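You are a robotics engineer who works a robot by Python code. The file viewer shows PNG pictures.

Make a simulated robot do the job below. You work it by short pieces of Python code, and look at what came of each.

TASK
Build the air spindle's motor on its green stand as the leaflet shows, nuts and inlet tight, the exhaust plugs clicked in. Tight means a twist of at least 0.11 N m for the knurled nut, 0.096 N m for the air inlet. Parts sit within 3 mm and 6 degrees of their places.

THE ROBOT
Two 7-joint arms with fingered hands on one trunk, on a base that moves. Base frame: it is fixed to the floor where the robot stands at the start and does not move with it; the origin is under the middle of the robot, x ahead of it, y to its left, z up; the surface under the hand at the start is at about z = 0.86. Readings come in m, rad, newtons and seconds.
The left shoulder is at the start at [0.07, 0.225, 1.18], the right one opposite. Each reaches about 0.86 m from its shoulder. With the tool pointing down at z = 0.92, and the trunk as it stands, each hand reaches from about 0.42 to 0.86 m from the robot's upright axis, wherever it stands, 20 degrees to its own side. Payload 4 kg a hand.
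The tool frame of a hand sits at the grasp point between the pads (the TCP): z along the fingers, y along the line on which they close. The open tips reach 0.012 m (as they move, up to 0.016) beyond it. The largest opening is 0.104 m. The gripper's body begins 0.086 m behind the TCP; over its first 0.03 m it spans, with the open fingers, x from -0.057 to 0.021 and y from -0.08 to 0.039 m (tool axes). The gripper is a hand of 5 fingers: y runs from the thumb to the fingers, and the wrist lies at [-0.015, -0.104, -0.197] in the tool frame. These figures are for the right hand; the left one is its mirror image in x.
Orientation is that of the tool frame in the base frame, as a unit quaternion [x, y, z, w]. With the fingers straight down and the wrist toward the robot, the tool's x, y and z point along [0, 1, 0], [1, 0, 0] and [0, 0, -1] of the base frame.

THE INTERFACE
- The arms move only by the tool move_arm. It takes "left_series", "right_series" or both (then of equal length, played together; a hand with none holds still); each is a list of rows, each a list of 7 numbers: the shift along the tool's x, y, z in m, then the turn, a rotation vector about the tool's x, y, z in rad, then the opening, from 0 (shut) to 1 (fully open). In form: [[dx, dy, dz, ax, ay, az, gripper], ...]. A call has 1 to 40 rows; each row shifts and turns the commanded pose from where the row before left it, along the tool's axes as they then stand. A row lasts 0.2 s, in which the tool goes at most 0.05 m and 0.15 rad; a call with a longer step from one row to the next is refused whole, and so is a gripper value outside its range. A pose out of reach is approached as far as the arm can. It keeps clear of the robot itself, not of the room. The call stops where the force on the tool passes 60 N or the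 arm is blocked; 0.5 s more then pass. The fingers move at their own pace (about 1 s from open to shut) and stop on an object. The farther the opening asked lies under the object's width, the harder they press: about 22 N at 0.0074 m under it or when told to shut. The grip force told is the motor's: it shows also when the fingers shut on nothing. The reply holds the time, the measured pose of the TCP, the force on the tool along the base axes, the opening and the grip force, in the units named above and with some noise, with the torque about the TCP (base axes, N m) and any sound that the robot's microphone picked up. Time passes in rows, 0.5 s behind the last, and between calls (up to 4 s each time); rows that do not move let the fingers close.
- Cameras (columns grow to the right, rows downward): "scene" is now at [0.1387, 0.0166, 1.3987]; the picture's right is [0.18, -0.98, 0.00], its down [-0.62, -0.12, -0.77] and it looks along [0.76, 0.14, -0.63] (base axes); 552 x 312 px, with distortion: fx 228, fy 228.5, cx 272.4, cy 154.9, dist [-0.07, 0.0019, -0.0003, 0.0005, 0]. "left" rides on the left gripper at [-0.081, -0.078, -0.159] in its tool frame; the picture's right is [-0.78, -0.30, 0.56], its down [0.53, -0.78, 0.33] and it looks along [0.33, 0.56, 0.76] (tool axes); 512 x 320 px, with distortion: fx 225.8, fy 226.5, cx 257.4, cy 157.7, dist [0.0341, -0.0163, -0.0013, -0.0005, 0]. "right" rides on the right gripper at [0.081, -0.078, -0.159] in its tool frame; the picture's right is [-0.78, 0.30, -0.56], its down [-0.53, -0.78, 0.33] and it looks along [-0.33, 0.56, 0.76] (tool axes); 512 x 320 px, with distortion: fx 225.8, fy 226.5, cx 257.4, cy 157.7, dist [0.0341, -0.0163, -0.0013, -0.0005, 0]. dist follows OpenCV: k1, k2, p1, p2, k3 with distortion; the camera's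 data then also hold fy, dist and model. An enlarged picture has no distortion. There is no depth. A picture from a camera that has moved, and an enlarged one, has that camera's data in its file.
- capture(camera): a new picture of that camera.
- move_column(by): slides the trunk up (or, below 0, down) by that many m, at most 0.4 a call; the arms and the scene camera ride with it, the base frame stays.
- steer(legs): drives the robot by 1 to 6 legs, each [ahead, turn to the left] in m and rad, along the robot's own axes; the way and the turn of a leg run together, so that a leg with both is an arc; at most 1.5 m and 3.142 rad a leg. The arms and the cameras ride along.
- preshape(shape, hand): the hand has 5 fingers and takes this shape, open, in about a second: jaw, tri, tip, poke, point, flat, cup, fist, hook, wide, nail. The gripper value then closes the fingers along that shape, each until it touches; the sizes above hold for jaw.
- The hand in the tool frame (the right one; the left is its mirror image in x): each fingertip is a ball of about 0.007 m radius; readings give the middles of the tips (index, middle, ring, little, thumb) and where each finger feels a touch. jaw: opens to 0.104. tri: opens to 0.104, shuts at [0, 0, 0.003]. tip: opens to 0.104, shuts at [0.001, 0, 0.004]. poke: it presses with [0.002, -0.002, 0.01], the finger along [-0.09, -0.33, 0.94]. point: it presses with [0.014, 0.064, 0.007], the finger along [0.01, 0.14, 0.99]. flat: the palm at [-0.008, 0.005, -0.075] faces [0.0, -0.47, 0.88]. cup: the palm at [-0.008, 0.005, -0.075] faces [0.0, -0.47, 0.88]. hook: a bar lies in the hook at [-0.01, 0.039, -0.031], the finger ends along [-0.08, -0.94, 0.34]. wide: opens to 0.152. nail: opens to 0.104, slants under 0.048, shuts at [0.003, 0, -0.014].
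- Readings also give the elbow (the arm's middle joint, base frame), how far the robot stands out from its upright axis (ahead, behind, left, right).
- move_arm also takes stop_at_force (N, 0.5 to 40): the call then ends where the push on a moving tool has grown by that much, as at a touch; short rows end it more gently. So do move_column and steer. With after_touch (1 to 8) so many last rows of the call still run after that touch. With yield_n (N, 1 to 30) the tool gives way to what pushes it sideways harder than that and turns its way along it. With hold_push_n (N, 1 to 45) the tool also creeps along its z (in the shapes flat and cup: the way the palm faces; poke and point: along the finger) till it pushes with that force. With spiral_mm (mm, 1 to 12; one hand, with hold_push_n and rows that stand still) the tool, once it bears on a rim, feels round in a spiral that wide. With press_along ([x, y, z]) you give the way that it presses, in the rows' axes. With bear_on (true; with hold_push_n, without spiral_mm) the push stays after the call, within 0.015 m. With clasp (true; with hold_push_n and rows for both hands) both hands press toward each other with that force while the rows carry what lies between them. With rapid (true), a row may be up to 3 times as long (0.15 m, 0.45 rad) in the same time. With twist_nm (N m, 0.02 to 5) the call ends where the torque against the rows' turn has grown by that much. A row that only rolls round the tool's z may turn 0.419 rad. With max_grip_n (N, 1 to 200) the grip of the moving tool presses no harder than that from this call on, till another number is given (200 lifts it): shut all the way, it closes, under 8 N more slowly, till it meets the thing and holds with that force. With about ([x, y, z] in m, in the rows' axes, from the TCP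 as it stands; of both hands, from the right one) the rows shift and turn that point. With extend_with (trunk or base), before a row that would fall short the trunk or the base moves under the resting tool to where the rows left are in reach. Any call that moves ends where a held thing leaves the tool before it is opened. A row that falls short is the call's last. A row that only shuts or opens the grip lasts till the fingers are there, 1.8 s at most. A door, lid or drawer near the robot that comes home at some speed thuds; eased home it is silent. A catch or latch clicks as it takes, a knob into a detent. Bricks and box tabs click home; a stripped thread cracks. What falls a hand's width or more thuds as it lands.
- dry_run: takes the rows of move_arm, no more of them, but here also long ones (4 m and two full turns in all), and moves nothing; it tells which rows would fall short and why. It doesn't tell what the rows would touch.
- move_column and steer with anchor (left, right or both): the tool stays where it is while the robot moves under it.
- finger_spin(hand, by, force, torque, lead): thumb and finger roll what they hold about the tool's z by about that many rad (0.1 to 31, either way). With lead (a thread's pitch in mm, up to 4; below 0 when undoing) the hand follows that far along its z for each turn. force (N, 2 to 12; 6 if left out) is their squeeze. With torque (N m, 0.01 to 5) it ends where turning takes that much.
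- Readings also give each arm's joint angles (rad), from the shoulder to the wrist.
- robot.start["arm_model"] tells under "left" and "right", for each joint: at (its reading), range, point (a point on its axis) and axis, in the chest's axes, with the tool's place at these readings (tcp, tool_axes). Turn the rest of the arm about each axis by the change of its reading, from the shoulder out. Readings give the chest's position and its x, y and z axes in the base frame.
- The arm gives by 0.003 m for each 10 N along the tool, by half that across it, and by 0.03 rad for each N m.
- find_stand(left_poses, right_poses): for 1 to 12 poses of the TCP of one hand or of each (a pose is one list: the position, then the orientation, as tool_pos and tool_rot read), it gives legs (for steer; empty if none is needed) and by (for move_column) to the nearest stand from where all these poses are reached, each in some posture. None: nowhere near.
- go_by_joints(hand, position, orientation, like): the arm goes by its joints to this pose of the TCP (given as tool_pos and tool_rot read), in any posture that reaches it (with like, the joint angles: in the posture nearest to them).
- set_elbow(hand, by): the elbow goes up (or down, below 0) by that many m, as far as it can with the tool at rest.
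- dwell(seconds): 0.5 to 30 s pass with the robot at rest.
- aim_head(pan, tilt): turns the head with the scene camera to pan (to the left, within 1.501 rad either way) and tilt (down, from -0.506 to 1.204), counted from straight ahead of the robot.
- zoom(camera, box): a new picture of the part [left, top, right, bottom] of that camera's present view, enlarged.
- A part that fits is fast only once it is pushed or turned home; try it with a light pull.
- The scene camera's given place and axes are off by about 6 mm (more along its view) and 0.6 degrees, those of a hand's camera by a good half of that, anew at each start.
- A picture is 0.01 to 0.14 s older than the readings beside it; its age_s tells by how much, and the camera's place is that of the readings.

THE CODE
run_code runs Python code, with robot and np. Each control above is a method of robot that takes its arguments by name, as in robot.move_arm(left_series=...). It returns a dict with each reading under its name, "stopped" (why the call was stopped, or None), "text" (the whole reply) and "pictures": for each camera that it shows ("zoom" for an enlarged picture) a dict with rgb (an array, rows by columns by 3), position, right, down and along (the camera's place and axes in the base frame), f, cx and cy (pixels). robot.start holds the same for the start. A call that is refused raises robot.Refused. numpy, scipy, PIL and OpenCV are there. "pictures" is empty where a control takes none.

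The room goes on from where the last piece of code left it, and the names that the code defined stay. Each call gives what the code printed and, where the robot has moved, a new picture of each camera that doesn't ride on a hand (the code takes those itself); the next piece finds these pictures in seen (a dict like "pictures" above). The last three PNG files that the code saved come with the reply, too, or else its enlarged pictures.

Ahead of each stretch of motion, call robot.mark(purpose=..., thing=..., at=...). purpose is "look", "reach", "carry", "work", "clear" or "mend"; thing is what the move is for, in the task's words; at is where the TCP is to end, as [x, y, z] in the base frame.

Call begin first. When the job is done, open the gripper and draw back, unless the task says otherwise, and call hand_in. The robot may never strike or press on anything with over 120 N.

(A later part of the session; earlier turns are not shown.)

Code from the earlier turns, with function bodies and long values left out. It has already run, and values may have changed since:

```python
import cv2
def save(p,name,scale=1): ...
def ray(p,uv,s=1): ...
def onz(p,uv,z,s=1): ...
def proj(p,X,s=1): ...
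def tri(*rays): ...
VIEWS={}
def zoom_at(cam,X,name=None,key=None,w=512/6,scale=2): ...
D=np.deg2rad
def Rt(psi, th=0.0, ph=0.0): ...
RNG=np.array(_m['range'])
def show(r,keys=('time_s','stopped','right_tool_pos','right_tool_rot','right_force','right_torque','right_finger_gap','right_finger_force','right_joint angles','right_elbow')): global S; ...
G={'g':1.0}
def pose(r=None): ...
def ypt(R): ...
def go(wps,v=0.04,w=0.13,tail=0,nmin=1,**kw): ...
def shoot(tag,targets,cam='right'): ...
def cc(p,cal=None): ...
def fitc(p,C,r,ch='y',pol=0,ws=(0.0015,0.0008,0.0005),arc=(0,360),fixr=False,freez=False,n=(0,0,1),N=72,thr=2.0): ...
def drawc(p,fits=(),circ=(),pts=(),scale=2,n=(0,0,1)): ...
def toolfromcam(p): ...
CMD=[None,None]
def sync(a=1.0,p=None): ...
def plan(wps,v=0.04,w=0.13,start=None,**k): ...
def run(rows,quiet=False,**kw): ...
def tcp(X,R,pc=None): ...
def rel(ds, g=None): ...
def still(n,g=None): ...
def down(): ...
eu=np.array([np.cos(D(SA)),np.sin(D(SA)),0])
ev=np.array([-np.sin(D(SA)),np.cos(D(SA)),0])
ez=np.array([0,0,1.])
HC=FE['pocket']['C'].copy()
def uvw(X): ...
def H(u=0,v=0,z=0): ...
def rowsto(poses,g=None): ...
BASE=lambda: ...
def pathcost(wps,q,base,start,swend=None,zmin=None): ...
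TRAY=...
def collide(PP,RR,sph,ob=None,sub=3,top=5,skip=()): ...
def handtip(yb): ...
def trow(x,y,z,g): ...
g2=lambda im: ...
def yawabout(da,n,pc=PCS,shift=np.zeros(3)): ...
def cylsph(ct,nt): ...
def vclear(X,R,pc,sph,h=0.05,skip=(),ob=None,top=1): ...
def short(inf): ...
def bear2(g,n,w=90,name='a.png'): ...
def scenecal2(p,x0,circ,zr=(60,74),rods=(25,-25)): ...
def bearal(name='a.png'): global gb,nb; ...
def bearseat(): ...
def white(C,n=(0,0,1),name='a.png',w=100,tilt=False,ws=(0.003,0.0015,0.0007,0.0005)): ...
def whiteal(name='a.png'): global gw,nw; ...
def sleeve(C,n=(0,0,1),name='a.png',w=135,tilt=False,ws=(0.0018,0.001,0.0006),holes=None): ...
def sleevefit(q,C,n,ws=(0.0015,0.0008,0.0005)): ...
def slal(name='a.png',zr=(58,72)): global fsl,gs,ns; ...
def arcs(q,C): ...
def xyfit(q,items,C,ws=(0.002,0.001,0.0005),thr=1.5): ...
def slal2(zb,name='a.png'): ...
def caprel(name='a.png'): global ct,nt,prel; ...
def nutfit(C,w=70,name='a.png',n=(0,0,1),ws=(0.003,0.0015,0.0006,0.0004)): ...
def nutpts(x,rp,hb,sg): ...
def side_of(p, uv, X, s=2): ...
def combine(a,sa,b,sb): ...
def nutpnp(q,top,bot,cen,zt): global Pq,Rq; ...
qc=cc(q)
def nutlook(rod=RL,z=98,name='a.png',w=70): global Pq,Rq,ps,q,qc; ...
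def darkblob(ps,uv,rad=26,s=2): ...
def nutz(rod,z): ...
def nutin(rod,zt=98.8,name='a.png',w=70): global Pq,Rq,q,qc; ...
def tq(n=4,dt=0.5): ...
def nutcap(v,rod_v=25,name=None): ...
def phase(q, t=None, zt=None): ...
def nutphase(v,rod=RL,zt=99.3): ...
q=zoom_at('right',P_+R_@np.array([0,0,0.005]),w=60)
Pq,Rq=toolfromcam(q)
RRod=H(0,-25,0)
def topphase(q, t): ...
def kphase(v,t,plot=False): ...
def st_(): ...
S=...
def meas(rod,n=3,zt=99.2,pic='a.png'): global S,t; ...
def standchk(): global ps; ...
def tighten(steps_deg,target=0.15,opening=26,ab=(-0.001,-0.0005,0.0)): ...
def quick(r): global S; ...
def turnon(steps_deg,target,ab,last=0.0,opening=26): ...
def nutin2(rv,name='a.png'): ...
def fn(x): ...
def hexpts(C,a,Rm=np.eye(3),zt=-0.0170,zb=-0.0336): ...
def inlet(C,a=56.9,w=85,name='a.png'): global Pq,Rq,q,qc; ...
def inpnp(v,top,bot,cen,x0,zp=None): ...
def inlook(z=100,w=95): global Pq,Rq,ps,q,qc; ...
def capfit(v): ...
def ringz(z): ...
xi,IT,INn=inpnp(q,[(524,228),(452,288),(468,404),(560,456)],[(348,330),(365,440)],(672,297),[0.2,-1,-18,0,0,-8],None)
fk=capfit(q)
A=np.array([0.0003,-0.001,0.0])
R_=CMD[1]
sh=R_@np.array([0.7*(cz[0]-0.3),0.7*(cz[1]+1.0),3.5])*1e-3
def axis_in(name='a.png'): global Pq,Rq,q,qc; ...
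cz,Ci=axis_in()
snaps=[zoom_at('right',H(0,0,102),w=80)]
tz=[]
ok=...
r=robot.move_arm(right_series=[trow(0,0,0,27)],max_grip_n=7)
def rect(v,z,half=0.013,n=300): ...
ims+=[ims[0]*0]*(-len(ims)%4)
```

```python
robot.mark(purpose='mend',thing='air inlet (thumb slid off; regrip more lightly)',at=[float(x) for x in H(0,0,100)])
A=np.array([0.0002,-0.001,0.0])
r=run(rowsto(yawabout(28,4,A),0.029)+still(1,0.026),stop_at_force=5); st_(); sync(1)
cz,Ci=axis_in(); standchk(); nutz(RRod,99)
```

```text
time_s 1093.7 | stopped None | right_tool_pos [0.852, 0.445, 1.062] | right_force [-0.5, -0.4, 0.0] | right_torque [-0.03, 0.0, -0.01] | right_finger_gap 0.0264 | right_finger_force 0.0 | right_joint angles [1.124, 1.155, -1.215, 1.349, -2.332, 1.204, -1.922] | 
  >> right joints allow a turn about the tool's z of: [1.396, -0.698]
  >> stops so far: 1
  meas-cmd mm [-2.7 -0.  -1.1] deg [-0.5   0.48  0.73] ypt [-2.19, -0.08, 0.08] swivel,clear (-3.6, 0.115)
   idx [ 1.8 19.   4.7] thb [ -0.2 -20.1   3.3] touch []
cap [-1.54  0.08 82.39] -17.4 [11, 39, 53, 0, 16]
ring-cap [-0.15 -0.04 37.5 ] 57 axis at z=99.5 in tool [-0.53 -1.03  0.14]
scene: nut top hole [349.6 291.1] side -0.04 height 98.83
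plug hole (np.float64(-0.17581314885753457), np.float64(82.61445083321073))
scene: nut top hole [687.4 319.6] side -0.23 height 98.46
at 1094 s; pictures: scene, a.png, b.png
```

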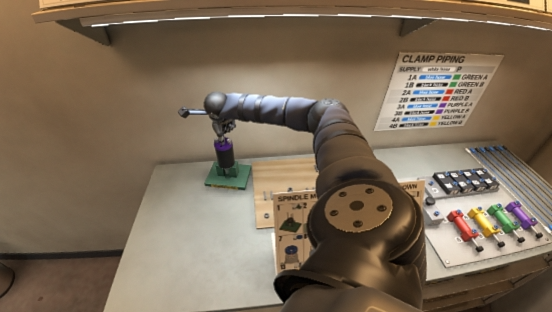

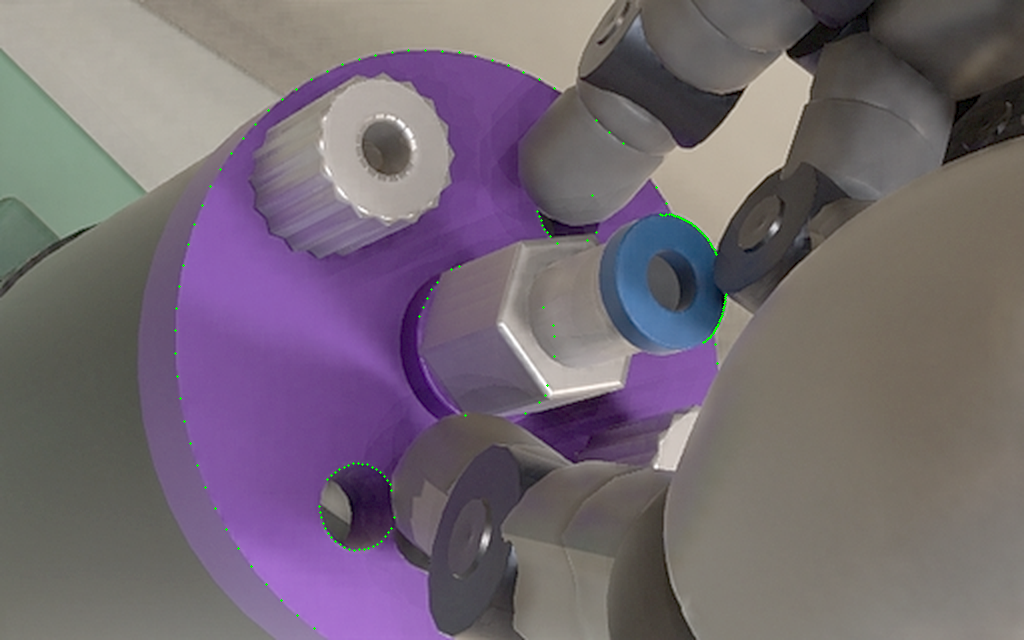

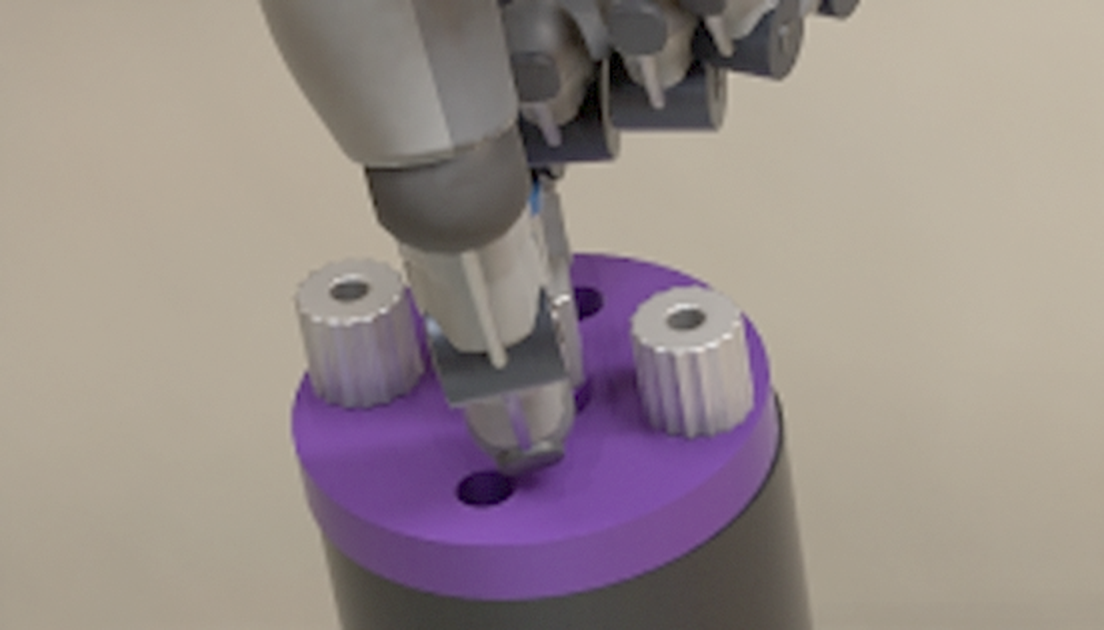

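```python
robot.mark(purpose='work',thing='air inlet',at=[float(x) for x in pose()[0]])
r=robot.move_arm(right_series=still(1,0.0),max_grip_n=7); ok=quick(r); G['g']=0
r=robot.move_arm(right_series=still(2,0.0),max_grip_n=13); ok=quick(r)
snaps=[zoom_at('right',H(0,0,102),w=80)]; tz=[]
for i,a in enumerate((12,10,9,8,7,6)):
    if not ok: break
    n=int(np.ceil(D(a)/0.045))
    r=robot.move_arm(right_series=[[0,0,0,0,0,float(D(a)/n),0.0]]*n,about=[-0.0003,-0.0008,0.0],twist_nm=0.12); ok=quick(r); tz.append(r['right_torque'][2])
    snaps.append(zoom_at('right',H(0,0,102),w=80))
    if r['stopped'] or (len(tz)>1 and tz[-1]+tz[-2]>0.255) or tz[-1]>0.16 or r['right_fingertips'][4][0]<-0.0052: break
if ok:
    for i in range(2): r=robot.dwell(seconds=0.5); quick(r); tz.append(r['right_torque'][2])
r=robot.move_arm(right_series=[trow(0,0,0,27)],max_grip_n=7); G['g']=27/104; quick(r); sync(1)
snaps.append(zoom_at('right',H(0,0,102),w=80)); print(ok,tz)
ims=[rect(v,103.4,n=440) for v in snaps]; ims+=[ims[0]*0]*(-len(ims)%4)
save({'rgb':g2(np.vstack([np.hstack(ims[i:i+4]) for i in range(0,len(ims),4)]))},'a.png')
```

```text
t 1095.2 tz 0.02 F tool [-0.1 -0.3  0.1] grip 7.4 gap 0.0122 psi -2.2 [0.8518 0.4453 1.0618] None []
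   idx [ 1.4 11.4  3.7] thb [ -0.3 -15.1   3.1] touch [[-0.3, 6.2, 3.8], None, None, None, [-0.3, -10.0, 3.3]]
  t 1096.1 tz -0.04 F tool [-0.  -0.9  0.1] grip 12.9 gap 0.0113 psi -2.2 [0.8518 0.4453 1.0618] None []
   idx [ 0.7 10.   4. ] thb [ -0.3 -15.1   3.1] touch [[0.7, 5.6, 3.5], None, None, None, [-0.2, -10.2, 2.8]]
  t 1097.5 tz 0.06 F tool [ 0.8 -0.1  0.4] grip 12.7 gap 0.0113 psi -13.8 [0.8517 0.4453 1.0617] None []
   idx [ 1.5 11.9  3.8] thb [ -2.3 -14.6   3.6] touch [[1.4, 6.6, 4.3], None, None, None, [-1.2, -10.5, 3.2]]
  t 1098.6 tz 0.19 F tool [ 2.9 -0.4 -0.6] grip 13.0 gap 0.0098 psi -23.8 [0.851  0.4465 1.0631] None []
   idx [ 1.5 11.9  3.8] thb [ -3.4 -13.7   2.9] touch [[-0.4, 7.4, 3.9], None, None, None, [-0.9, -10.5, 2.5]]
  t 1099.1 tz 0.19 F tool [ 3.1 -0.1 -0.6] grip 12.8 gap 0.0102 psi -23.9 [0.8512 0.4468 1.063 ] None []
   idx [ 1.  10.8  3.4] thb [ -3.4 -13.7   2.9] touch [[-0.6, 6.6, 4.4], None, None, None, [-0.6, -9.4, 2.7]]
  t 1099.6 tz 0.18 F tool [ 2.7  0.1 -0.2] grip 13.3 gap 0.0102 psi -23.9 [0.8511 0.4465 1.0631] None []
   idx [ 1.  10.8  3.4] thb [ -2.2 -14.2   2.6] touch [[-1.6, 7.5, 3.5], None, None, None, [-1.2, -9.0, 2.9]]
  t 1101.1 tz -0.01 F tool [ 1.   0.1 -0.3] grip 0.0 gap 0.0255 psi -24.1 [0.8513 0.446  1.0626] None []
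   idx [ 0.  21.   4.9] thb [  0.5 -20.8   3. ] touch []
True [0.06, 0.19, 0.19, 0.18]
at 1101 s; pictures: scene, a.png
```

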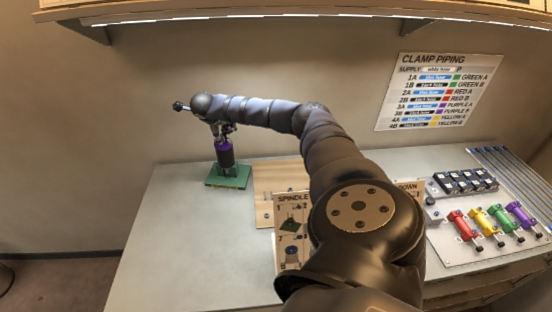

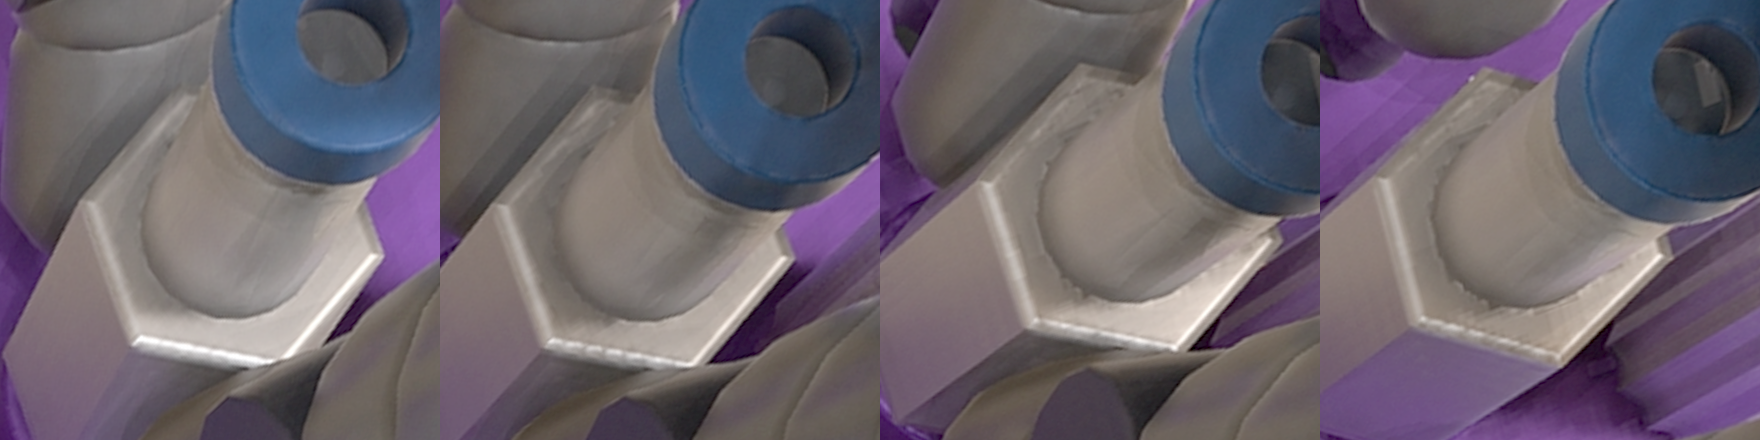

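```python
ks_=[k for k in ['41_p1','41_p2','17_p1','17_p2','16_p1','12_p1','1_p1','40_p2'] if k in VIEWS]; print(ks_)
ims=[VIEWS[k]['rgb'] for k in ks_[:6]]
save({'rgb':g2(np.vstack([np.hstack(ims[:3]),np.hstack(ims[3:6])]))},'a.png',1.25)
for k in ks_: print(k,np.round(VIEWS[k]['position'],3))
```

```text
['41_p1', '41_p2', '17_p1', '17_p2', '16_p1', '12_p1', '1_p1', '40_p2']
41_p1 [0.816 0.014 1.08 ]
41_p2 [0.816 0.014 1.08 ]
17_p1 [ 0.698 -0.12   1.118]
17_p2 [ 0.698 -0.12   1.118]
16_p1 [0.795 0.306 1.232]
12_p1 [0.734 0.321 1.146]
1_p1 [0.667 0.067 1.312]
40_p2 [0.832 0.066 1.065]
at 1101 s; pictures: a.png
```

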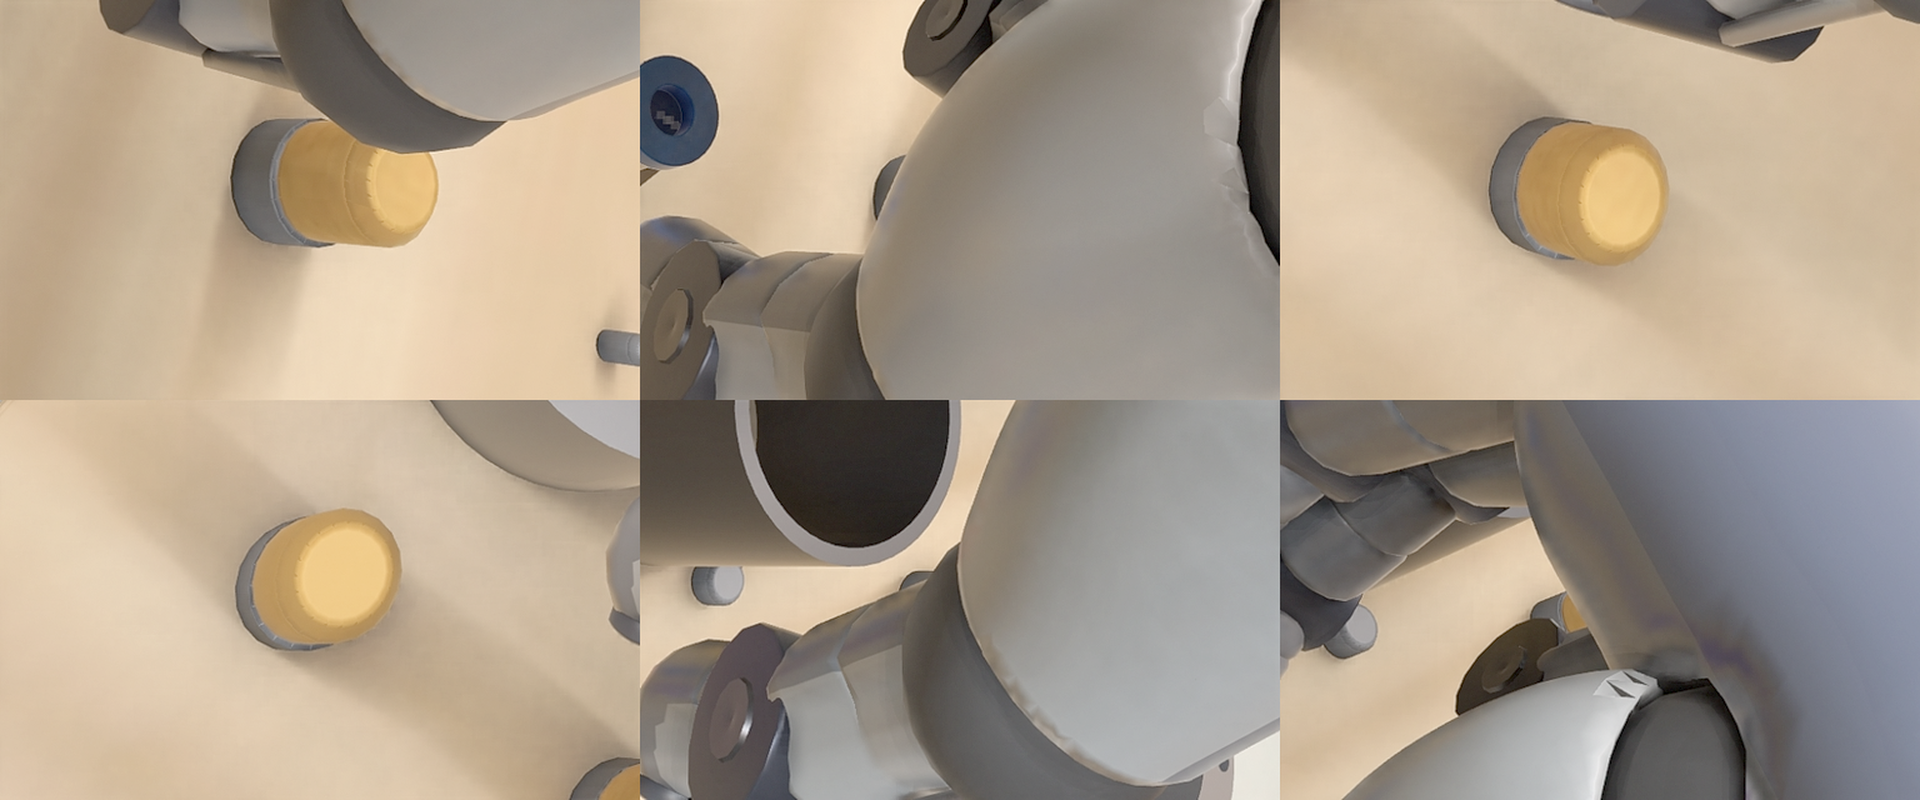

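```python
Va,Vb,Vc=[cc(VIEWS[k]) for k in('41_p1','17_p1','17_p2')]
X,e=tri(ray(Va,(405,186),1.25),ray(Vb,(342,197),1.25)); print(X,e)
print('peg foot',onz(Va,(609,346),0.8675,1.25))
ims=[]
for k,X0 in(('41_p1',X),('17_p1',X),('17_p2',onz(Vc,(345,172),X[2],1.25))):
    v=VIEWS[k]; A=arcs(v,X0); f1=fitc(v,X0,0.0053,'y',-1,ws=(0.001,0.0005),thr=1.0); print(k,f1['C'].round(4),round(f1['r'],5),f1['n'])
    C=f1['C']; ims.append(drawc(v,[f1],circ=[(C-ez*0.0035,0.0075),(C-ez*0.0175,0.0075),(np.r_[C[:2],0.8675],0.0083)]))
    if k=='17_p1': P1c=C
    if k=='17_p2': P2c=C
save({'rgb':np.hstack([i[100:540,250:850] for i in ims])},'a.png')
```

```text
[ 0.6715 -0.0262  0.8935] [0.0002706281389959987, 0.00027062813899595984]
peg foot [ 0.6079 -0.0221  0.8675]
41_p1 [ 0.6721 -0.0261  0.8935] 0.00548 41
17_p1 [ 0.672  -0.0267  0.8935] 0.00531 49
17_p2 [ 0.6689 -0.0814  0.8935] 0.00533 41
at 1101 s; pictures: a.png
```

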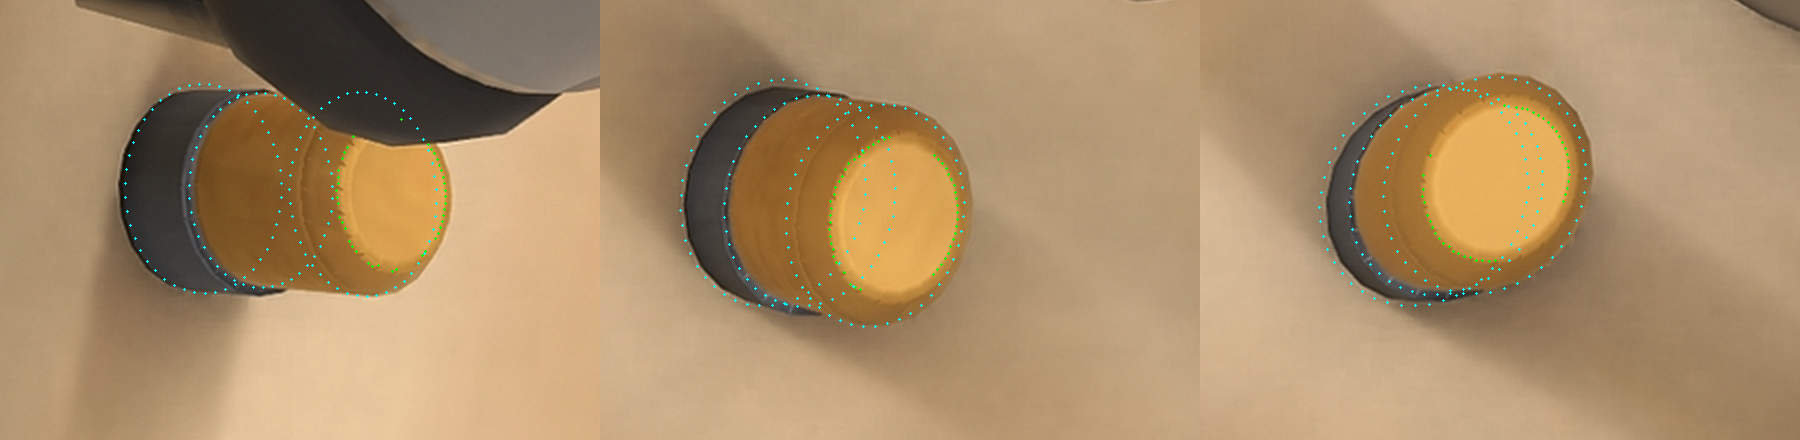

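```python
P1c=np.array([0.6720,-0.0264,0.8935]); P2c=np.array([0.6689,-0.0814,0.8935])
TRAY.update({'p1':(*P1c[:2],0.008,0.894),'p2':(*P2c[:2],0.008,0.894),'peg':(0.608,-0.022,0.003,0.905),'hex':(*HC[:2],0.009,HC[2]+0.1035),'ring':(*HC[:2],0.0065,HC[2]+0.1205)})
PG=np.array([0.0005,-0.0010,-0.0020])   # plug top in the tool frame
q0=np.array(S['right_joint angles']); st=(CMD[0].copy(),CMD[1].copy())
for ps_ in(-60,-75,-90,-105):
    for nm,X in(('p1',P1c),('p2',P2c)):
        Rn=Rt(ps_); Pn=tcp(X,Rn,PG)
        w_=[(CMD[0]+ez*0.045,CMD[1],0.03),(np.array([0.83,0.36,1.115]),Rt(-40),0.03),(np.array([0.745,0.13,1.06]),Rt((ps_-50)/2),0.03),(Pn+[0.008,0.015,0.08],Rn,0.03),(Pn,Rn,0.028)]
        inf=pathcost(w_,q0,BASE(),st)[1]
        print(nm,ps_,[(k,float(c)) for k,c,i,p in vclear(X,Rn,PG,np.vstack([handtip(21),handtip(12)]),skip=('table',nm),top=1)],short(inf))
for ps_ in(-70,-75,-80,-85,-90):
    for u in(22,-22):
        RI=Rt(ps_); PI=tcp(H(u,0,100),RI,PG)
        w2=[(Pn+ez*0.05,Rn,0),(np.array([0.745,0.13,1.05]),Rt(-85),0),(PI+[-0.012,-0.09,0.055],RI,0),(PI+ez*0.04,RI,0),(PI,RI,0)]
        print(ps_,u,[(k,float(c)) for k,c,i,p in vclear(H(u,0,100),RI,PG,np.vstack([handtip(17.5),handtip(12)]),skip=('table','housing','boss'),top=2)],short(pathcost(w2,inf['q'],BASE(),(Pn,Rn))[1]))
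```

```text
p1 -60 [('p2', 20.9)] {'n': 18.0, 'mg': 0.32, 'elb': 0.007, 'clr': 0.029, 'err': 0.0, 'wall': 0.054, 'sw': 65.0, 'q': array([ 0.86,  1.76, -2.07,  1.57, -2.42,  0.7 , -0.62])}
p2 -60 [('p1', 20.7)] {'n': 19.0, 'mg': 0.32, 'elb': 0.014, 'clr': 0.027, 'err': 0.0, 'wall': 0.054, 'sw': 71.0, 'q': array([ 0.95,  1.78, -2.24,  1.45, -2.41,  0.55, -0.65])}
p1 -75 [('p2', 14.6)] {'n': 18.0, 'mg': 0.32, 'elb': -0.002, 'clr': 0.045, 'err': 0.0, 'wall': 0.054, 'sw': 62.0, 'q': array([ 0.8 ,  1.71, -1.97,  1.51, -2.16,  0.82, -0.62])}
p2 -75 [('p1', 15.7)] {'n': 19.0, 'mg': 0.32, 'elb': 0.005, 'clr': 0.045, 'err': 0.0, 'wall': 0.054, 'sw': 70.0, 'q': array([ 0.84,  1.73, -2.11,  1.4 , -2.11,  0.66, -0.68])}
p1 -90 [('p2', 10.7)] {'n': 18.0, 'mg': 0.3, 'elb': -0.012, 'clr': 0.062, 'err': 0.0, 'wall': 0.054, 'sw': 60.0, 'q': array([ 0.78,  1.67, -1.9 ,  1.42, -1.92,  0.93, -0.6 ])}
p2 -90 [('p1', 13.1)] {'n': 19.0, 'mg': 0.3, 'elb': -0.004, 'clr': 0.061, 'err': 0.0, 'wall': 0.054, 'sw': 68.0, 'q': array([ 0.81,  1.68, -2.04,  1.32, -1.84,  0.78, -0.7 ])}
p1 -105 [('p2', 10.6)] {'n': 18.0, 'mg': 0.28, 'elb': -0.022, 'clr': 0.076, 'err': 0.0, 'wall': 0.054, 'sw': 58.0, 'q': array([ 0.76,  1.62, -1.85,  1.31, -1.7 ,  1.03, -0.57])}
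p2 -105 [('p1', 13.9)] {'n': 19.0, 'mg': 0.28, 'elb': -0.013, 'clr': 0.076, 'err': 0.0, 'wall': 0.054, 'sw': 67.0, 'q': array([ 0.78,  1.63, -2.  ,  1.2 , -1.59,  0.9 , -0.7 ])}
-70 22 [('nutL', -1.7), ('hex', 0.2)] {'n': 19.0, 'mg': 0.12, 'elb': -0.017, 'clr': 0.084, 'err': 0.0, 'wall': 0.037, 'sw': -12.0, 'q': array([ 1.32,  0.67, -1.25,  0.52, -2.42,  1.71, -1.23])}
-70 -22 [('nutR', -4.4), ('hex', -0.8)] {'n': 19.0, 'mg': 0.04, 'elb': -0.018, 'clr': 0.083, 'err': 0.0, 'wall': 0.08, 'sw': -11.0, 'q': array([ 1.26,  0.78, -1.24,  0.87, -2.36,  1.86, -1.05])}
-75 22 [('nutL', -1.4), ('hex', 1.5)] {'n': 19.0, 'mg': 0.09, 'elb': -0.017, 'clr': 0.084, 'err': 0.0, 'wall': 0.028, 'sw': -13.0, 'q': array([ 1.36,  0.58, -1.26,  0.33, -2.42,  1.69, -1.23])}
-75 -22 [('nutR', -4.2), ('hex', 0.8)] {'n': 19.0, 'mg': 0.0, 'elb': -0.018, 'clr': 0.083, 'err': 0.0, 'wall': 0.071, 'sw': -11.0, 'q': array([ 1.28,  0.74, -1.24,  0.78, -2.35,  1.88, -1.01])}
-80 22 [('nutL', -0.8), ('hex', 2.9)] {'n': 19.0, 'mg': 0.0, 'elb': -0.017, 'clr': 0.084, 'err': 0.0051, 'wall': 0.02, 'sw': 167.0, 'q': array([ 1.41,  0.44, -1.27,  0.03, -2.43,  1.62, -1.26])}
-80 -22 [('nutR', -3.5), ('hex', 2.3)] {'n': 19.0, 'mg': 0.0, 'elb': -0.018, 'clr': 0.083, 'err': 0.0045, 'wall': 0.062, 'sw': -10.0, 'q': array([ 1.31,  0.7 , -1.28,  0.69, -2.31,  1.88, -0.96])}
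-85 22 [('nutL', 0.1), ('hex', 4.1)] {'n': 19.0, 'mg': 0.0, 'elb': -0.017, 'clr': 0.084, 'err': 0.0186, 'wall': 0.011, 'sw': 165.0, 'q': array([ 1.4 ,  0.49, -1.26,  0.12, -2.42,  1.71, -1.17])}
-85 -22 [('nutR', -2.4), ('hex', 3.8)] {'n': 19.0, 'mg': 0.0, 'elb': -0.018, 'clr': 0.083, 'err': 0.0085, 'wall': 0.054, 'sw': -8.0, 'q': array([ 1.34,  0.66, -1.33,  0.58, -2.26,  1.88, -0.93])}
-90 22 [('nutL', 1.2), ('hex', 5.2)] {'n': 19.0, 'mg': 0.0, 'elb': -0.017, 'clr': 0.084, 'err': 0.1001, 'wall': 0.004, 'sw': -14.0, 'q': array([ 1.39,  0.53, -1.26,  0.24, -2.42,  1.81, -1.04])}
-90 -22 [('nutR', -1.2), ('hex', 5.2)] {'n': 19.0, 'mg': 0.0, 'elb': -0.018, 'clr': 0.083, 'err': 0.012, 'wall': 0.047, 'sw': -7.0, 'q': array([ 1.37,  0.6 , -1.37,  0.44, -2.21,  1.87, -0.91])}
at 1101 s; pictures: none, as the robot has not moved
```

```python
PP_=np.array([0.0005,-0.0010,0.0035])   # pinch point in the tool frame; it grips 5.5 mm under the plug's top
for th in(6,10,14):
  Rn=Rt(-92,th); Pn=tcp(P2c-ez*0.0055,Rn,PP_)
  w_=[(CMD[0]+ez*0.045,CMD[1],0.03),(np.array([0.83,0.36,1.115]),Rt(-42,th*0.3),0.03),(np.array([0.745,0.13,1.06]),Rt(-72,th*0.7),0.03),(Pn+[0.008,0.015,0.08],Rn,0.03),(Pn,Rn,0.028)]
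  inf=pathcost(w_,q0,BASE(),st)[1]; print('th',th,'pick p2',[(k,float(c)) for k,c,i,p in vclear(P2c-ez*0.0055,Rn,PP_,np.vstack([handtip(21),handtip(12)]),skip=('table','p2'),top=2)],short(inf))
  for ps_ in(-82,-88,-95):
    for u in(22,-22):
        RI=Rt(ps_,th); PI=tcp(H(u,0,94.5),RI,PP_)
        w2=[(Pn+ez*0.05,Rn,0),(np.array([0.745,0.13,1.05]),Rt(-90,th),0),(PI+[-0.012,-0.09,0.055],RI,0),(PI+ez*0.04,RI,0),(PI,RI,0)]
        i2=short(pathcost(w2,inf['q'],BASE(),(Pn,Rn))[1])
        print('   ',ps_,u,[(k,float(c)) for k,c,i,p in vclear(H(u,0,94.5),RI,PP_,np.vstack([handtip(16),handtip(12)]),skip=('table','housing','boss'),top=3)],{k:i2[k] for k in('mg','err','wall','q')})
print(RNG.round(2).T)
```

```text
th 6 pick p2 [('p1', 13.1), ('peg', 52.4)] {'n': 19.0, 'mg': 0.31, 'elb': 0.002, 'clr': 0.05, 'err': 0.0, 'wall': 0.054, 'sw': 69.0, 'q': array([ 0.81,  1.71, -2.07,  1.38, -1.97,  0.74, -0.48])}
    -82 22 [('nutL', -0.1), ('hex', 2.5), ('ring', 4.8)] {'mg': 0.09, 'err': 0.0, 'wall': 0.033, 'q': array([ 1.33,  0.64, -1.27,  0.48, -2.4 ,  1.74, -1.  ])}
    -82 -22 [('nutR', -1.6), ('hex', 3.5), ('rodR', 5.0)] {'mg': 0.0, 'err': 0.0, 'wall': 0.076, 'q': array([ 1.27,  0.76, -1.26,  0.84, -2.33,  1.89, -0.81])}
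    -88 22 [('nutL', 0.9), ('hex', 4.1), ('ring', 6.6)] {'mg': 0.05, 'err': 0.0008, 'wall': 0.024, 'q': array([ 1.39,  0.48, -1.28,  0.13, -2.4 ,  1.66, -1.04])}
    -88 -22 [('nutR', -0.3), ('hex', 5.0), ('rodR', 6.2)] {'mg': 0.0, 'err': 0.0062, 'wall': 0.067, 'q': array([ 1.31,  0.72, -1.31,  0.74, -2.28,  1.9 , -0.76])}
    -95 22 [('nutL', 2.4), ('ring', 5.7), ('hex', 5.9)] {'mg': 0.0, 'err': 0.0142, 'wall': 0.015, 'q': array([ 1.4 ,  0.47, -1.28,  0.11, -2.4 ,  1.73, -0.96])}
    -95 -22 [('nutR', 1.6), ('hex', 6.5), ('rodR', 8.1)] {'mg': 0.0, 'err': 0.0114, 'wall': 0.057, 'q': array([ 1.35,  0.65, -1.38,  0.58, -2.2 ,  1.89, -0.7 ])}
th 10 pick p2 [('p1', 13.1), ('peg', 49.4)] {'n': 19.0, 'mg': 0.33, 'elb': 0.006, 'clr': 0.04, 'err': 0.0, 'wall': 0.054, 'sw': 70.0, 'q': array([ 0.83,  1.72, -2.1 ,  1.42, -2.1 ,  0.72, -0.32])}
    -82 22 [('nutL', -0.4), ('hex', 1.9), ('ring', 3.8)] {'mg': 0.11, 'err': 0.0, 'wall': 0.045, 'q': array([ 1.29,  0.72, -1.27,  0.66, -2.4 ,  1.75, -0.89])}
    -82 -22 [('nutR', -1.3), ('hex', 3.6), ('rodR', 5.2)] {'mg': 0.02, 'err': 0.0, 'wall': 0.088, 'q': array([ 1.25,  0.8 , -1.26,  0.94, -2.35,  1.88, -0.73])}
    -88 22 [('nutL', 0.4), ('hex', 3.5), ('ring', 5.6)] {'mg': 0.08, 'err': 0.0, 'wall': 0.036, 'q': array([ 1.32,  0.64, -1.27,  0.49, -2.4 ,  1.76, -0.86])}
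    -88 -22 [('nutR', 0.1), ('hex', 4.9), ('rodR', 6.6)] {'mg': 0.0, 'err': 0.0031, 'wall': 0.079, 'q': array([ 1.27,  0.76, -1.29,  0.85, -2.31,  1.9 , -0.67])}
    -95 22 [('nutL', 1.9), ('ring', 4.2), ('hex', 5.4)] {'mg': 0.04, 'err': 0.0021, 'wall': 0.027, 'q': array([ 1.39,  0.47, -1.29,  0.12, -2.4 ,  1.69, -0.9 ])}
    -95 -22 [('nutR', 2.1), ('hex', 6.5), ('rodR', 8.5)] {'mg': 0.0, 'err': 0.0097, 'wall': 0.069, 'q': array([ 1.32,  0.7 , -1.35,  0.71, -2.24,  1.9 , -0.61])}
th 14 pick p2 [('p1', 13.2), ('peg', 46.5)] {'n': 19.0, 'mg': 0.35, 'elb': 0.009, 'clr': 0.029, 'err': 0.0, 'wall': 0.054, 'sw': 71.0, 'q': array([ 0.84,  1.73, -2.14,  1.46, -2.23,  0.7 , -0.15])}
    -82 22 [('nutL', -0.8), ('hex', 1.3), ('ring', 2.6)] {'mg': 0.14, 'err': 0.0, 'wall': 0.057, 'q': array([ 1.27,  0.77, -1.27,  0.78, -2.42,  1.76, -0.79])}
    -82 -22 [('nutR', -1.1), ('hex', 3.6), ('rodR', 5.5)] {'mg': 0.04, 'err': 0.0, 'wall': 0.1, 'q': array([ 1.23,  0.83, -1.27,  1.03, -2.37,  1.87, -0.65])}
    -88 22 [('nutL', -0.0), ('hex', 2.9), ('ring', 4.4)] {'mg': 0.09, 'err': 0.0, 'wall': 0.049, 'q': array([ 1.29,  0.71, -1.27,  0.65, -2.41,  1.77, -0.75])}
    -88 -22 [('nutR', 0.4), ('hex', 4.9), ('rodR', 6.9)] {'mg': 0.0, 'err': 0.0001, 'wall': 0.091, 'q': array([ 1.25,  0.79, -1.27,  0.94, -2.35,  1.9 , -0.59])}
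    -95 22 [('nutL', 1.3), ('ring', 2.8), ('hex', 4.8)] {'mg': 0.05, 'err': 0.0, 'wall': 0.039, 'q': array([ 1.33,  0.6 , -1.28,  0.43, -2.4 ,  1.76, -0.74])}
    -95 -22 [('nutR', 2.5), ('hex', 6.4), ('rodR', 8.8)] {'mg': 0.0, 'err': 0.0077, 'wall': 0.082, 'q': array([ 1.29,  0.73, -1.33,  0.81, -2.28,  1.91, -0.52])}
[[-1.15 -0.4  -2.57  0.03 -2.86 -2.01 -3.  ]
 [ 2.97  2.57  2.57  2.51  2.86  2.01  3.  ]]
at 1101 s; pictures: none, as the robot has not moved
```

```python
Rn=Rt(-102,10); Pn=tcp(P1c-ez*0.0055,Rn,PP_)
robot.mark(purpose='clear',thing='air inlet',at=[float(x) for x in CMD[0]+ez*0.047])
r=run([trow(0,0,-5,29),trow(0,0,-17,30),trow(0,0,-23,30)])
robot.mark(purpose='reach',thing='exhaust plug',at=[float(x) for x in Pn])
w_=[(np.array([0.83,0.36,1.115]),Rt(-44,3),0.03),(np.array([0.745,0.13,1.05]),Rt(-80,7),0.03),(Pn+[0.008,0.015,0.075],Rn,0.028),(Pn+ez*0.024,Rn,0.027)]
inf=pathcost(w_,np.array(S['right_joint angles']),BASE(),(CMD[0].copy(),CMD[1].copy()))[1]; print(short(inf))
rows,PP,RR=plan(w_); cl=collide(PP,RR,handtip(23),skip=('table',),top=3); print(cl)
assert inf['mg']>0.05 and cl[0][1]>4 and inf['elb']<0.002 and inf['clr']>0.035
r=go(w_,tail=1); st_(); print(r['right_elbow'])
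def plug(C,w=80,name='a.png',n=ez,ws=(0.002,0.001,0.0005)):
    global q,Pq,Rq,qc
    q=zoom_at('right',C-ez*0.008,w=w); Pq,Rq=toolfromcam(q); qc=cc(q); A=arcs(q,C); best=None
    for dx in(-0.002,0,0.002):
        for dy in(-0.002,0,0.002):
            f=xyfit(q,[(0,0.0054,'y',-1,A(-100,100)),(-0.0033,0.0074,'y',0,A(70,125)),(-0.0033,0.0074,'y',0,A(-125,-70)),(0,0.0055,'y',0,A(150,210))],C+[dx,dy,0],ws=(0.001,0.0005,0.0003),thr=0.8)
            if best is None or sum(f['cnt'])>sum(best['cnt']): best=f
    C=best['C']; print('plug top',C.round(4),best['cnt'],'in tool',(Rq.T@(C-Pq)*1e3).round(2),'grip point in tool',(Rq.T@(C-ez*0.0055-Pq)*1e3).round(2),'cam z-TCP z %.1f'%((Pq[2]-pose()[0][2])*1e3))
    save({'rgb':g2(drawc(q,[best],circ=[(C-ez*0.0168,0.0074)]))},name); return C
C=plug(P1c,w=100); shoot('42',{'p2':P2c-ez*0.008})
```

```text
time_s 1102.3 | stopped None | right_tool_pos [0.8521, 0.4455, 1.1075] | right_force [-0.2, 0.3, 0.5] | right_torque [-0.01, 0.02, 0.01] | right_finger_gap 0.0278 | right_finger_force 0.0 | right_joint angles [1.234, 1.058, -1.189, 1.276, -2.388, 1.539, -1.663] | 
  >> right joints allow a turn about the tool's z of: [1.047, -1.047]
  >> stops so far: 1
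  meas-cmd mm [ 0.6 -0.3 -0.1] deg [0. 0. 0.] ypt [-24.08, 0.09, 0.35] swivel,clear (-9.4, 0.122)
{'n': 16.0, 'mg': 0.3, 'elb': -0.013, 'clr': 0.06, 'err': 0.0, 'wall': 0.053, 'sw': 57.0, 'q': array([ 0.76,  1.74, -1.84,  1.53, -1.98,  0.98, -0.28])}
[('p1', np.float64(16.7), 16, [0.0, -24.0, 3.0]), ('ring', np.float64(19.8), 1, [0.0, -24.0, 3.0]), ('p2', np.float64(22.3), 16, [1.0, 23.0, 4.0])]
time_s 1106.3 | stopped None | right_tool_pos [0.6694, -0.0281, 0.917] | right_force [-0.6, 0.2, -0.9] | right_torque [-0.03, 0.04, -0.02] | right_finger_gap 0.0265 | right_finger_force 0.0 | right_joint angles [0.726, 1.747, -1.806, 1.543, -1.984, 0.99, -0.281] | 
  >> right joints allow a turn about the tool's z of: [4.887, -0.698]
  >> stops so far: 1
  meas-cmd mm [-1.3 -1.   1.6] deg [0.01 0.08 0.13] ypt [-101.87, 9.92, -0.01] swivel,clear (57.0, 0.06)
   idx [-0.6 20.6  3.9] thb [ -0.1 -22.2   3.1] touch []
[0.4926, 0.0299, 1.3728]
plug top [ 0.6716 -0.0279  0.8935] [29, 1, 65, 70] in tool [-3.13 -2.7  24.51] grip point in tool [-4.08 -2.7  29.92] cam z-TCP z 1.2
at 1106 s; pictures: scene, a.png
```

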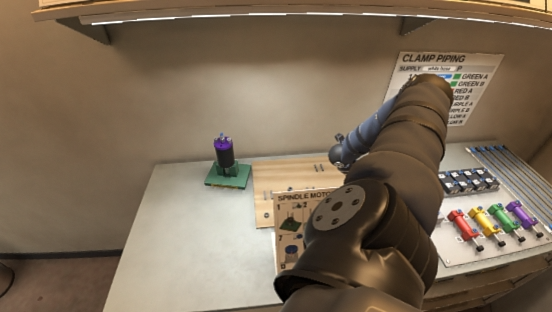

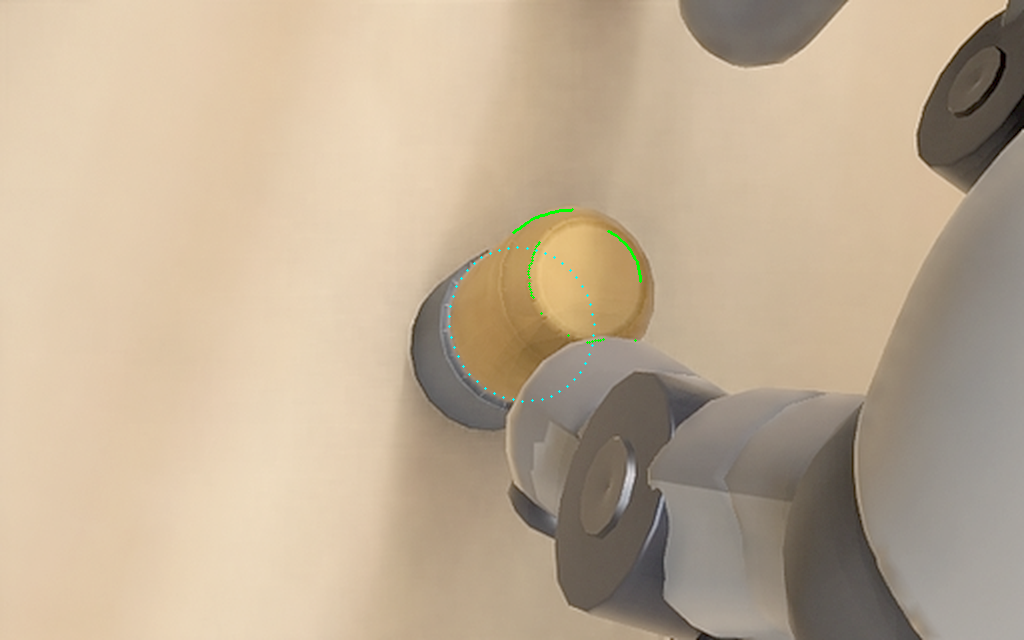

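```python
import inspect
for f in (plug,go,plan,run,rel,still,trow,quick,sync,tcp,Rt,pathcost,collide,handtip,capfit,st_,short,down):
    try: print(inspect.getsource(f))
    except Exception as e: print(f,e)
print(TRAY); print(CMD, G, PP_)
```

```text
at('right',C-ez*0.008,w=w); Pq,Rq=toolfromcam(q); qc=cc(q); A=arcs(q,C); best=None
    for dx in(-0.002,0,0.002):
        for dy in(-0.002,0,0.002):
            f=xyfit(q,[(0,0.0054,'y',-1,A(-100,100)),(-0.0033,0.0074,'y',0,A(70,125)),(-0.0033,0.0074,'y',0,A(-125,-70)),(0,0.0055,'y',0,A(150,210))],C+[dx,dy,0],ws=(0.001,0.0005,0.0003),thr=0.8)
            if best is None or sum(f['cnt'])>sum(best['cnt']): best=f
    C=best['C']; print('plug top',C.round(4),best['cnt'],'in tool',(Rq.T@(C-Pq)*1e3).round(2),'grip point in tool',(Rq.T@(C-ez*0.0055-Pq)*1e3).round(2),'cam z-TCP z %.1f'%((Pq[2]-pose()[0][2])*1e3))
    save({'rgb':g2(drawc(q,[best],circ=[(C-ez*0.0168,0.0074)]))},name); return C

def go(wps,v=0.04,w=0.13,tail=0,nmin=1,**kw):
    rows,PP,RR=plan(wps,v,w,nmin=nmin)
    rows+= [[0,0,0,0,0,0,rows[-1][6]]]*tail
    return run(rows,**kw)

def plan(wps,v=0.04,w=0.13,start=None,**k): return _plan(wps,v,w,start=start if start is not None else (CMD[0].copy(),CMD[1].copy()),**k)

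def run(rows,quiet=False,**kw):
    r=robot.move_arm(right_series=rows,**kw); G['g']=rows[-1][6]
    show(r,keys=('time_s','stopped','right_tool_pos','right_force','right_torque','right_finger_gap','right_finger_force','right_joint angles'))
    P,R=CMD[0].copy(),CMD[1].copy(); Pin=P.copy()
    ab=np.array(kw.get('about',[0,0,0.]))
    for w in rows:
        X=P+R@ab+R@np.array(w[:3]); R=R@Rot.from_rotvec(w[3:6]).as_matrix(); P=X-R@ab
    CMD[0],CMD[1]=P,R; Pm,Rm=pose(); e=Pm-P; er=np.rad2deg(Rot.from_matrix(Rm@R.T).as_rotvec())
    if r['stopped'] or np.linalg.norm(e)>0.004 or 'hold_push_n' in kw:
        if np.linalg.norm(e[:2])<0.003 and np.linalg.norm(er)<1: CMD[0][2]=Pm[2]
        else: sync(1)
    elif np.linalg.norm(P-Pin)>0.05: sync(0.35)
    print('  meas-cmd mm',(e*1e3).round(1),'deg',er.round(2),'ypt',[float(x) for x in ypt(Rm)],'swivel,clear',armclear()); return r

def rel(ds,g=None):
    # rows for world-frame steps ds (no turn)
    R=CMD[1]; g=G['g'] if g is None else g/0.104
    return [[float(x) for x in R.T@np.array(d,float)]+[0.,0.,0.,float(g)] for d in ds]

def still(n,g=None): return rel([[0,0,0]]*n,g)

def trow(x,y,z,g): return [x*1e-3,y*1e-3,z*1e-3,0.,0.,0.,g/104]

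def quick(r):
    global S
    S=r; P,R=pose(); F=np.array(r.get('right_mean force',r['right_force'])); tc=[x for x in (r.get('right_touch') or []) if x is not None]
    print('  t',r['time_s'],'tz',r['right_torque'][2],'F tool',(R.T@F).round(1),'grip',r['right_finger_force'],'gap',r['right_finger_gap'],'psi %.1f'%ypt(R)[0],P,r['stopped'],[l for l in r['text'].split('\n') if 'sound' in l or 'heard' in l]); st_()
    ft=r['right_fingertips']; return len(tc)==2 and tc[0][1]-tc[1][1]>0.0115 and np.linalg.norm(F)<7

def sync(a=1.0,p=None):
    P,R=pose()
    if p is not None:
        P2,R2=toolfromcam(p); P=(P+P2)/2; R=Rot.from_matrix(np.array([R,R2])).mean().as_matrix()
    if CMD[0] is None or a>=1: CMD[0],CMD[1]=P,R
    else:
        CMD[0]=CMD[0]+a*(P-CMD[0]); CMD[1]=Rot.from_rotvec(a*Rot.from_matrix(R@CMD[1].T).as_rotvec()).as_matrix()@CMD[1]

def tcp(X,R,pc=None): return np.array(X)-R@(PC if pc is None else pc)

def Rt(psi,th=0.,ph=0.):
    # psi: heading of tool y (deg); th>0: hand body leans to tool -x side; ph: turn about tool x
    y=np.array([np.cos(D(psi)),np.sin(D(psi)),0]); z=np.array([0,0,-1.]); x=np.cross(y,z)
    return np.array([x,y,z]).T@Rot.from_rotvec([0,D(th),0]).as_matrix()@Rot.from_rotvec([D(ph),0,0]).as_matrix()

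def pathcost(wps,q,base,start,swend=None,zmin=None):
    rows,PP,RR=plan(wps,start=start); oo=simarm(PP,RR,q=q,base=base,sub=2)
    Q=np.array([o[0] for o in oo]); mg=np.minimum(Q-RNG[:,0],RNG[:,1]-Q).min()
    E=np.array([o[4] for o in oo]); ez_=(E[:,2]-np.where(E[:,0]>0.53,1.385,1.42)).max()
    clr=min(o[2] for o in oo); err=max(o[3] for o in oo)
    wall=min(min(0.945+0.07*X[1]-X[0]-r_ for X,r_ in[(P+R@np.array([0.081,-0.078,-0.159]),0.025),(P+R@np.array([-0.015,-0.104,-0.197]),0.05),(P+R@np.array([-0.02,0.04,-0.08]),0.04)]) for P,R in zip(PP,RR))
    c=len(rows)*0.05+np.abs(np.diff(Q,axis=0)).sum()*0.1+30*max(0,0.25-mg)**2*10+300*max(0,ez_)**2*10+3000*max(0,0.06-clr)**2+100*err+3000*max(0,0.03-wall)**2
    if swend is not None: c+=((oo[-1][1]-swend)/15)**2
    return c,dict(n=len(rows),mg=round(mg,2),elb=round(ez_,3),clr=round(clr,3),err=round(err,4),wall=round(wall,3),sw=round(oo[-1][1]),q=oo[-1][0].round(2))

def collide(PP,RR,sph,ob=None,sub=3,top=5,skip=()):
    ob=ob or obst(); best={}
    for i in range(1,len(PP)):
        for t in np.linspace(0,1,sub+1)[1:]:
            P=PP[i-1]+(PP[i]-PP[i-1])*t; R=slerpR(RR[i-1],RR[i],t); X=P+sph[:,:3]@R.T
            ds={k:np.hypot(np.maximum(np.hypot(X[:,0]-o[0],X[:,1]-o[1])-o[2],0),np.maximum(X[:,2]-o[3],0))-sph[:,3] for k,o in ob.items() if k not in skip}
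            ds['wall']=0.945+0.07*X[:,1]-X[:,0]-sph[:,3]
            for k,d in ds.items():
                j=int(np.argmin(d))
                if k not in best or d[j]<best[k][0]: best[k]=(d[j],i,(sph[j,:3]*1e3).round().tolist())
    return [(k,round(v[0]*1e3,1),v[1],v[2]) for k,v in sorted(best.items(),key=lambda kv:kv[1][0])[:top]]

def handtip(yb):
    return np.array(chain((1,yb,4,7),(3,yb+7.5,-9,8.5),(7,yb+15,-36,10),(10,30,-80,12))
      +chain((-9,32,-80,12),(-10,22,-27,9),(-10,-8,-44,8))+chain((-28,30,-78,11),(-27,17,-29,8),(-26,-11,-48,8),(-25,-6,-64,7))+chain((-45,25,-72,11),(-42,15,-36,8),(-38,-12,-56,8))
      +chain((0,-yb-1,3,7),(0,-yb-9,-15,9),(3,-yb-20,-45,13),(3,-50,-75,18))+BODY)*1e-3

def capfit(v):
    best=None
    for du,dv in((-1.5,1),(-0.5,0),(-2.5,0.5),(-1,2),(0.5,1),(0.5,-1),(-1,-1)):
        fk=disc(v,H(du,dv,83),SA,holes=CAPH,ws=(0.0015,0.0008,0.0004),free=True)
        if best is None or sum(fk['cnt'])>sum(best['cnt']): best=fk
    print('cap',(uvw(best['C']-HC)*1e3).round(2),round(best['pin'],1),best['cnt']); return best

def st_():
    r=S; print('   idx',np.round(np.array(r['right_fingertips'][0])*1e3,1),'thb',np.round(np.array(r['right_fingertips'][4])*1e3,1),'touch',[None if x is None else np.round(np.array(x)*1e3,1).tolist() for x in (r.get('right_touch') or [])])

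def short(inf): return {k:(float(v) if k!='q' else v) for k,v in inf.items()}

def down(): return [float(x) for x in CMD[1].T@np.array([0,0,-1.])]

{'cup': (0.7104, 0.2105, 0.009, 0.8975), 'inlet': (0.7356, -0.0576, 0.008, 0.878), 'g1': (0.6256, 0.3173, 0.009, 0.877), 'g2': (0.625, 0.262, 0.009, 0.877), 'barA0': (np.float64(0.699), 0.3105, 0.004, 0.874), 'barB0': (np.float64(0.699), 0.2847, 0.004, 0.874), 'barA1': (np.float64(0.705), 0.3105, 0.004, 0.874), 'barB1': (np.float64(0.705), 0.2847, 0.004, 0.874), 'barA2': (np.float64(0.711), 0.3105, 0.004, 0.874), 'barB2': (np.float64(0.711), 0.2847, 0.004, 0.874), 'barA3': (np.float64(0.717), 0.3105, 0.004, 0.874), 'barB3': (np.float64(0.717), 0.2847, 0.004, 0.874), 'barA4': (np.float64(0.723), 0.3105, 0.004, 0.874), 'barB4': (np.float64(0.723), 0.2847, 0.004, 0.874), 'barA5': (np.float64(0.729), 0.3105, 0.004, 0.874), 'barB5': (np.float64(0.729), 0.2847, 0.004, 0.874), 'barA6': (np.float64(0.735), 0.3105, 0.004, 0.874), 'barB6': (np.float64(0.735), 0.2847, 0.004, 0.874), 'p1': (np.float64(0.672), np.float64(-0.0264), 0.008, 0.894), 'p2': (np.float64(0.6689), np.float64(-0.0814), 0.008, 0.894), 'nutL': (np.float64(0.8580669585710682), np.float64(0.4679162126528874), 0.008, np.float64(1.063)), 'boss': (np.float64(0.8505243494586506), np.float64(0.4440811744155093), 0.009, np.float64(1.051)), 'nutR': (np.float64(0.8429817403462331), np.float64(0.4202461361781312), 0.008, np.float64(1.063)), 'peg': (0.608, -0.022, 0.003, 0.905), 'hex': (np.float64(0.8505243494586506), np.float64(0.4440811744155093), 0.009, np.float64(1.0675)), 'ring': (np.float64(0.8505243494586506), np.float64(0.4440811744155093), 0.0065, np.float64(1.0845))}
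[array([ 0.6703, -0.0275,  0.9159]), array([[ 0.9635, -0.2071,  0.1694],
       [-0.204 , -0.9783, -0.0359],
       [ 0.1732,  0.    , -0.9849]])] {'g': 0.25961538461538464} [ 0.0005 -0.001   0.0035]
at 1106 s; pictures: none, as the robot has not moved
```

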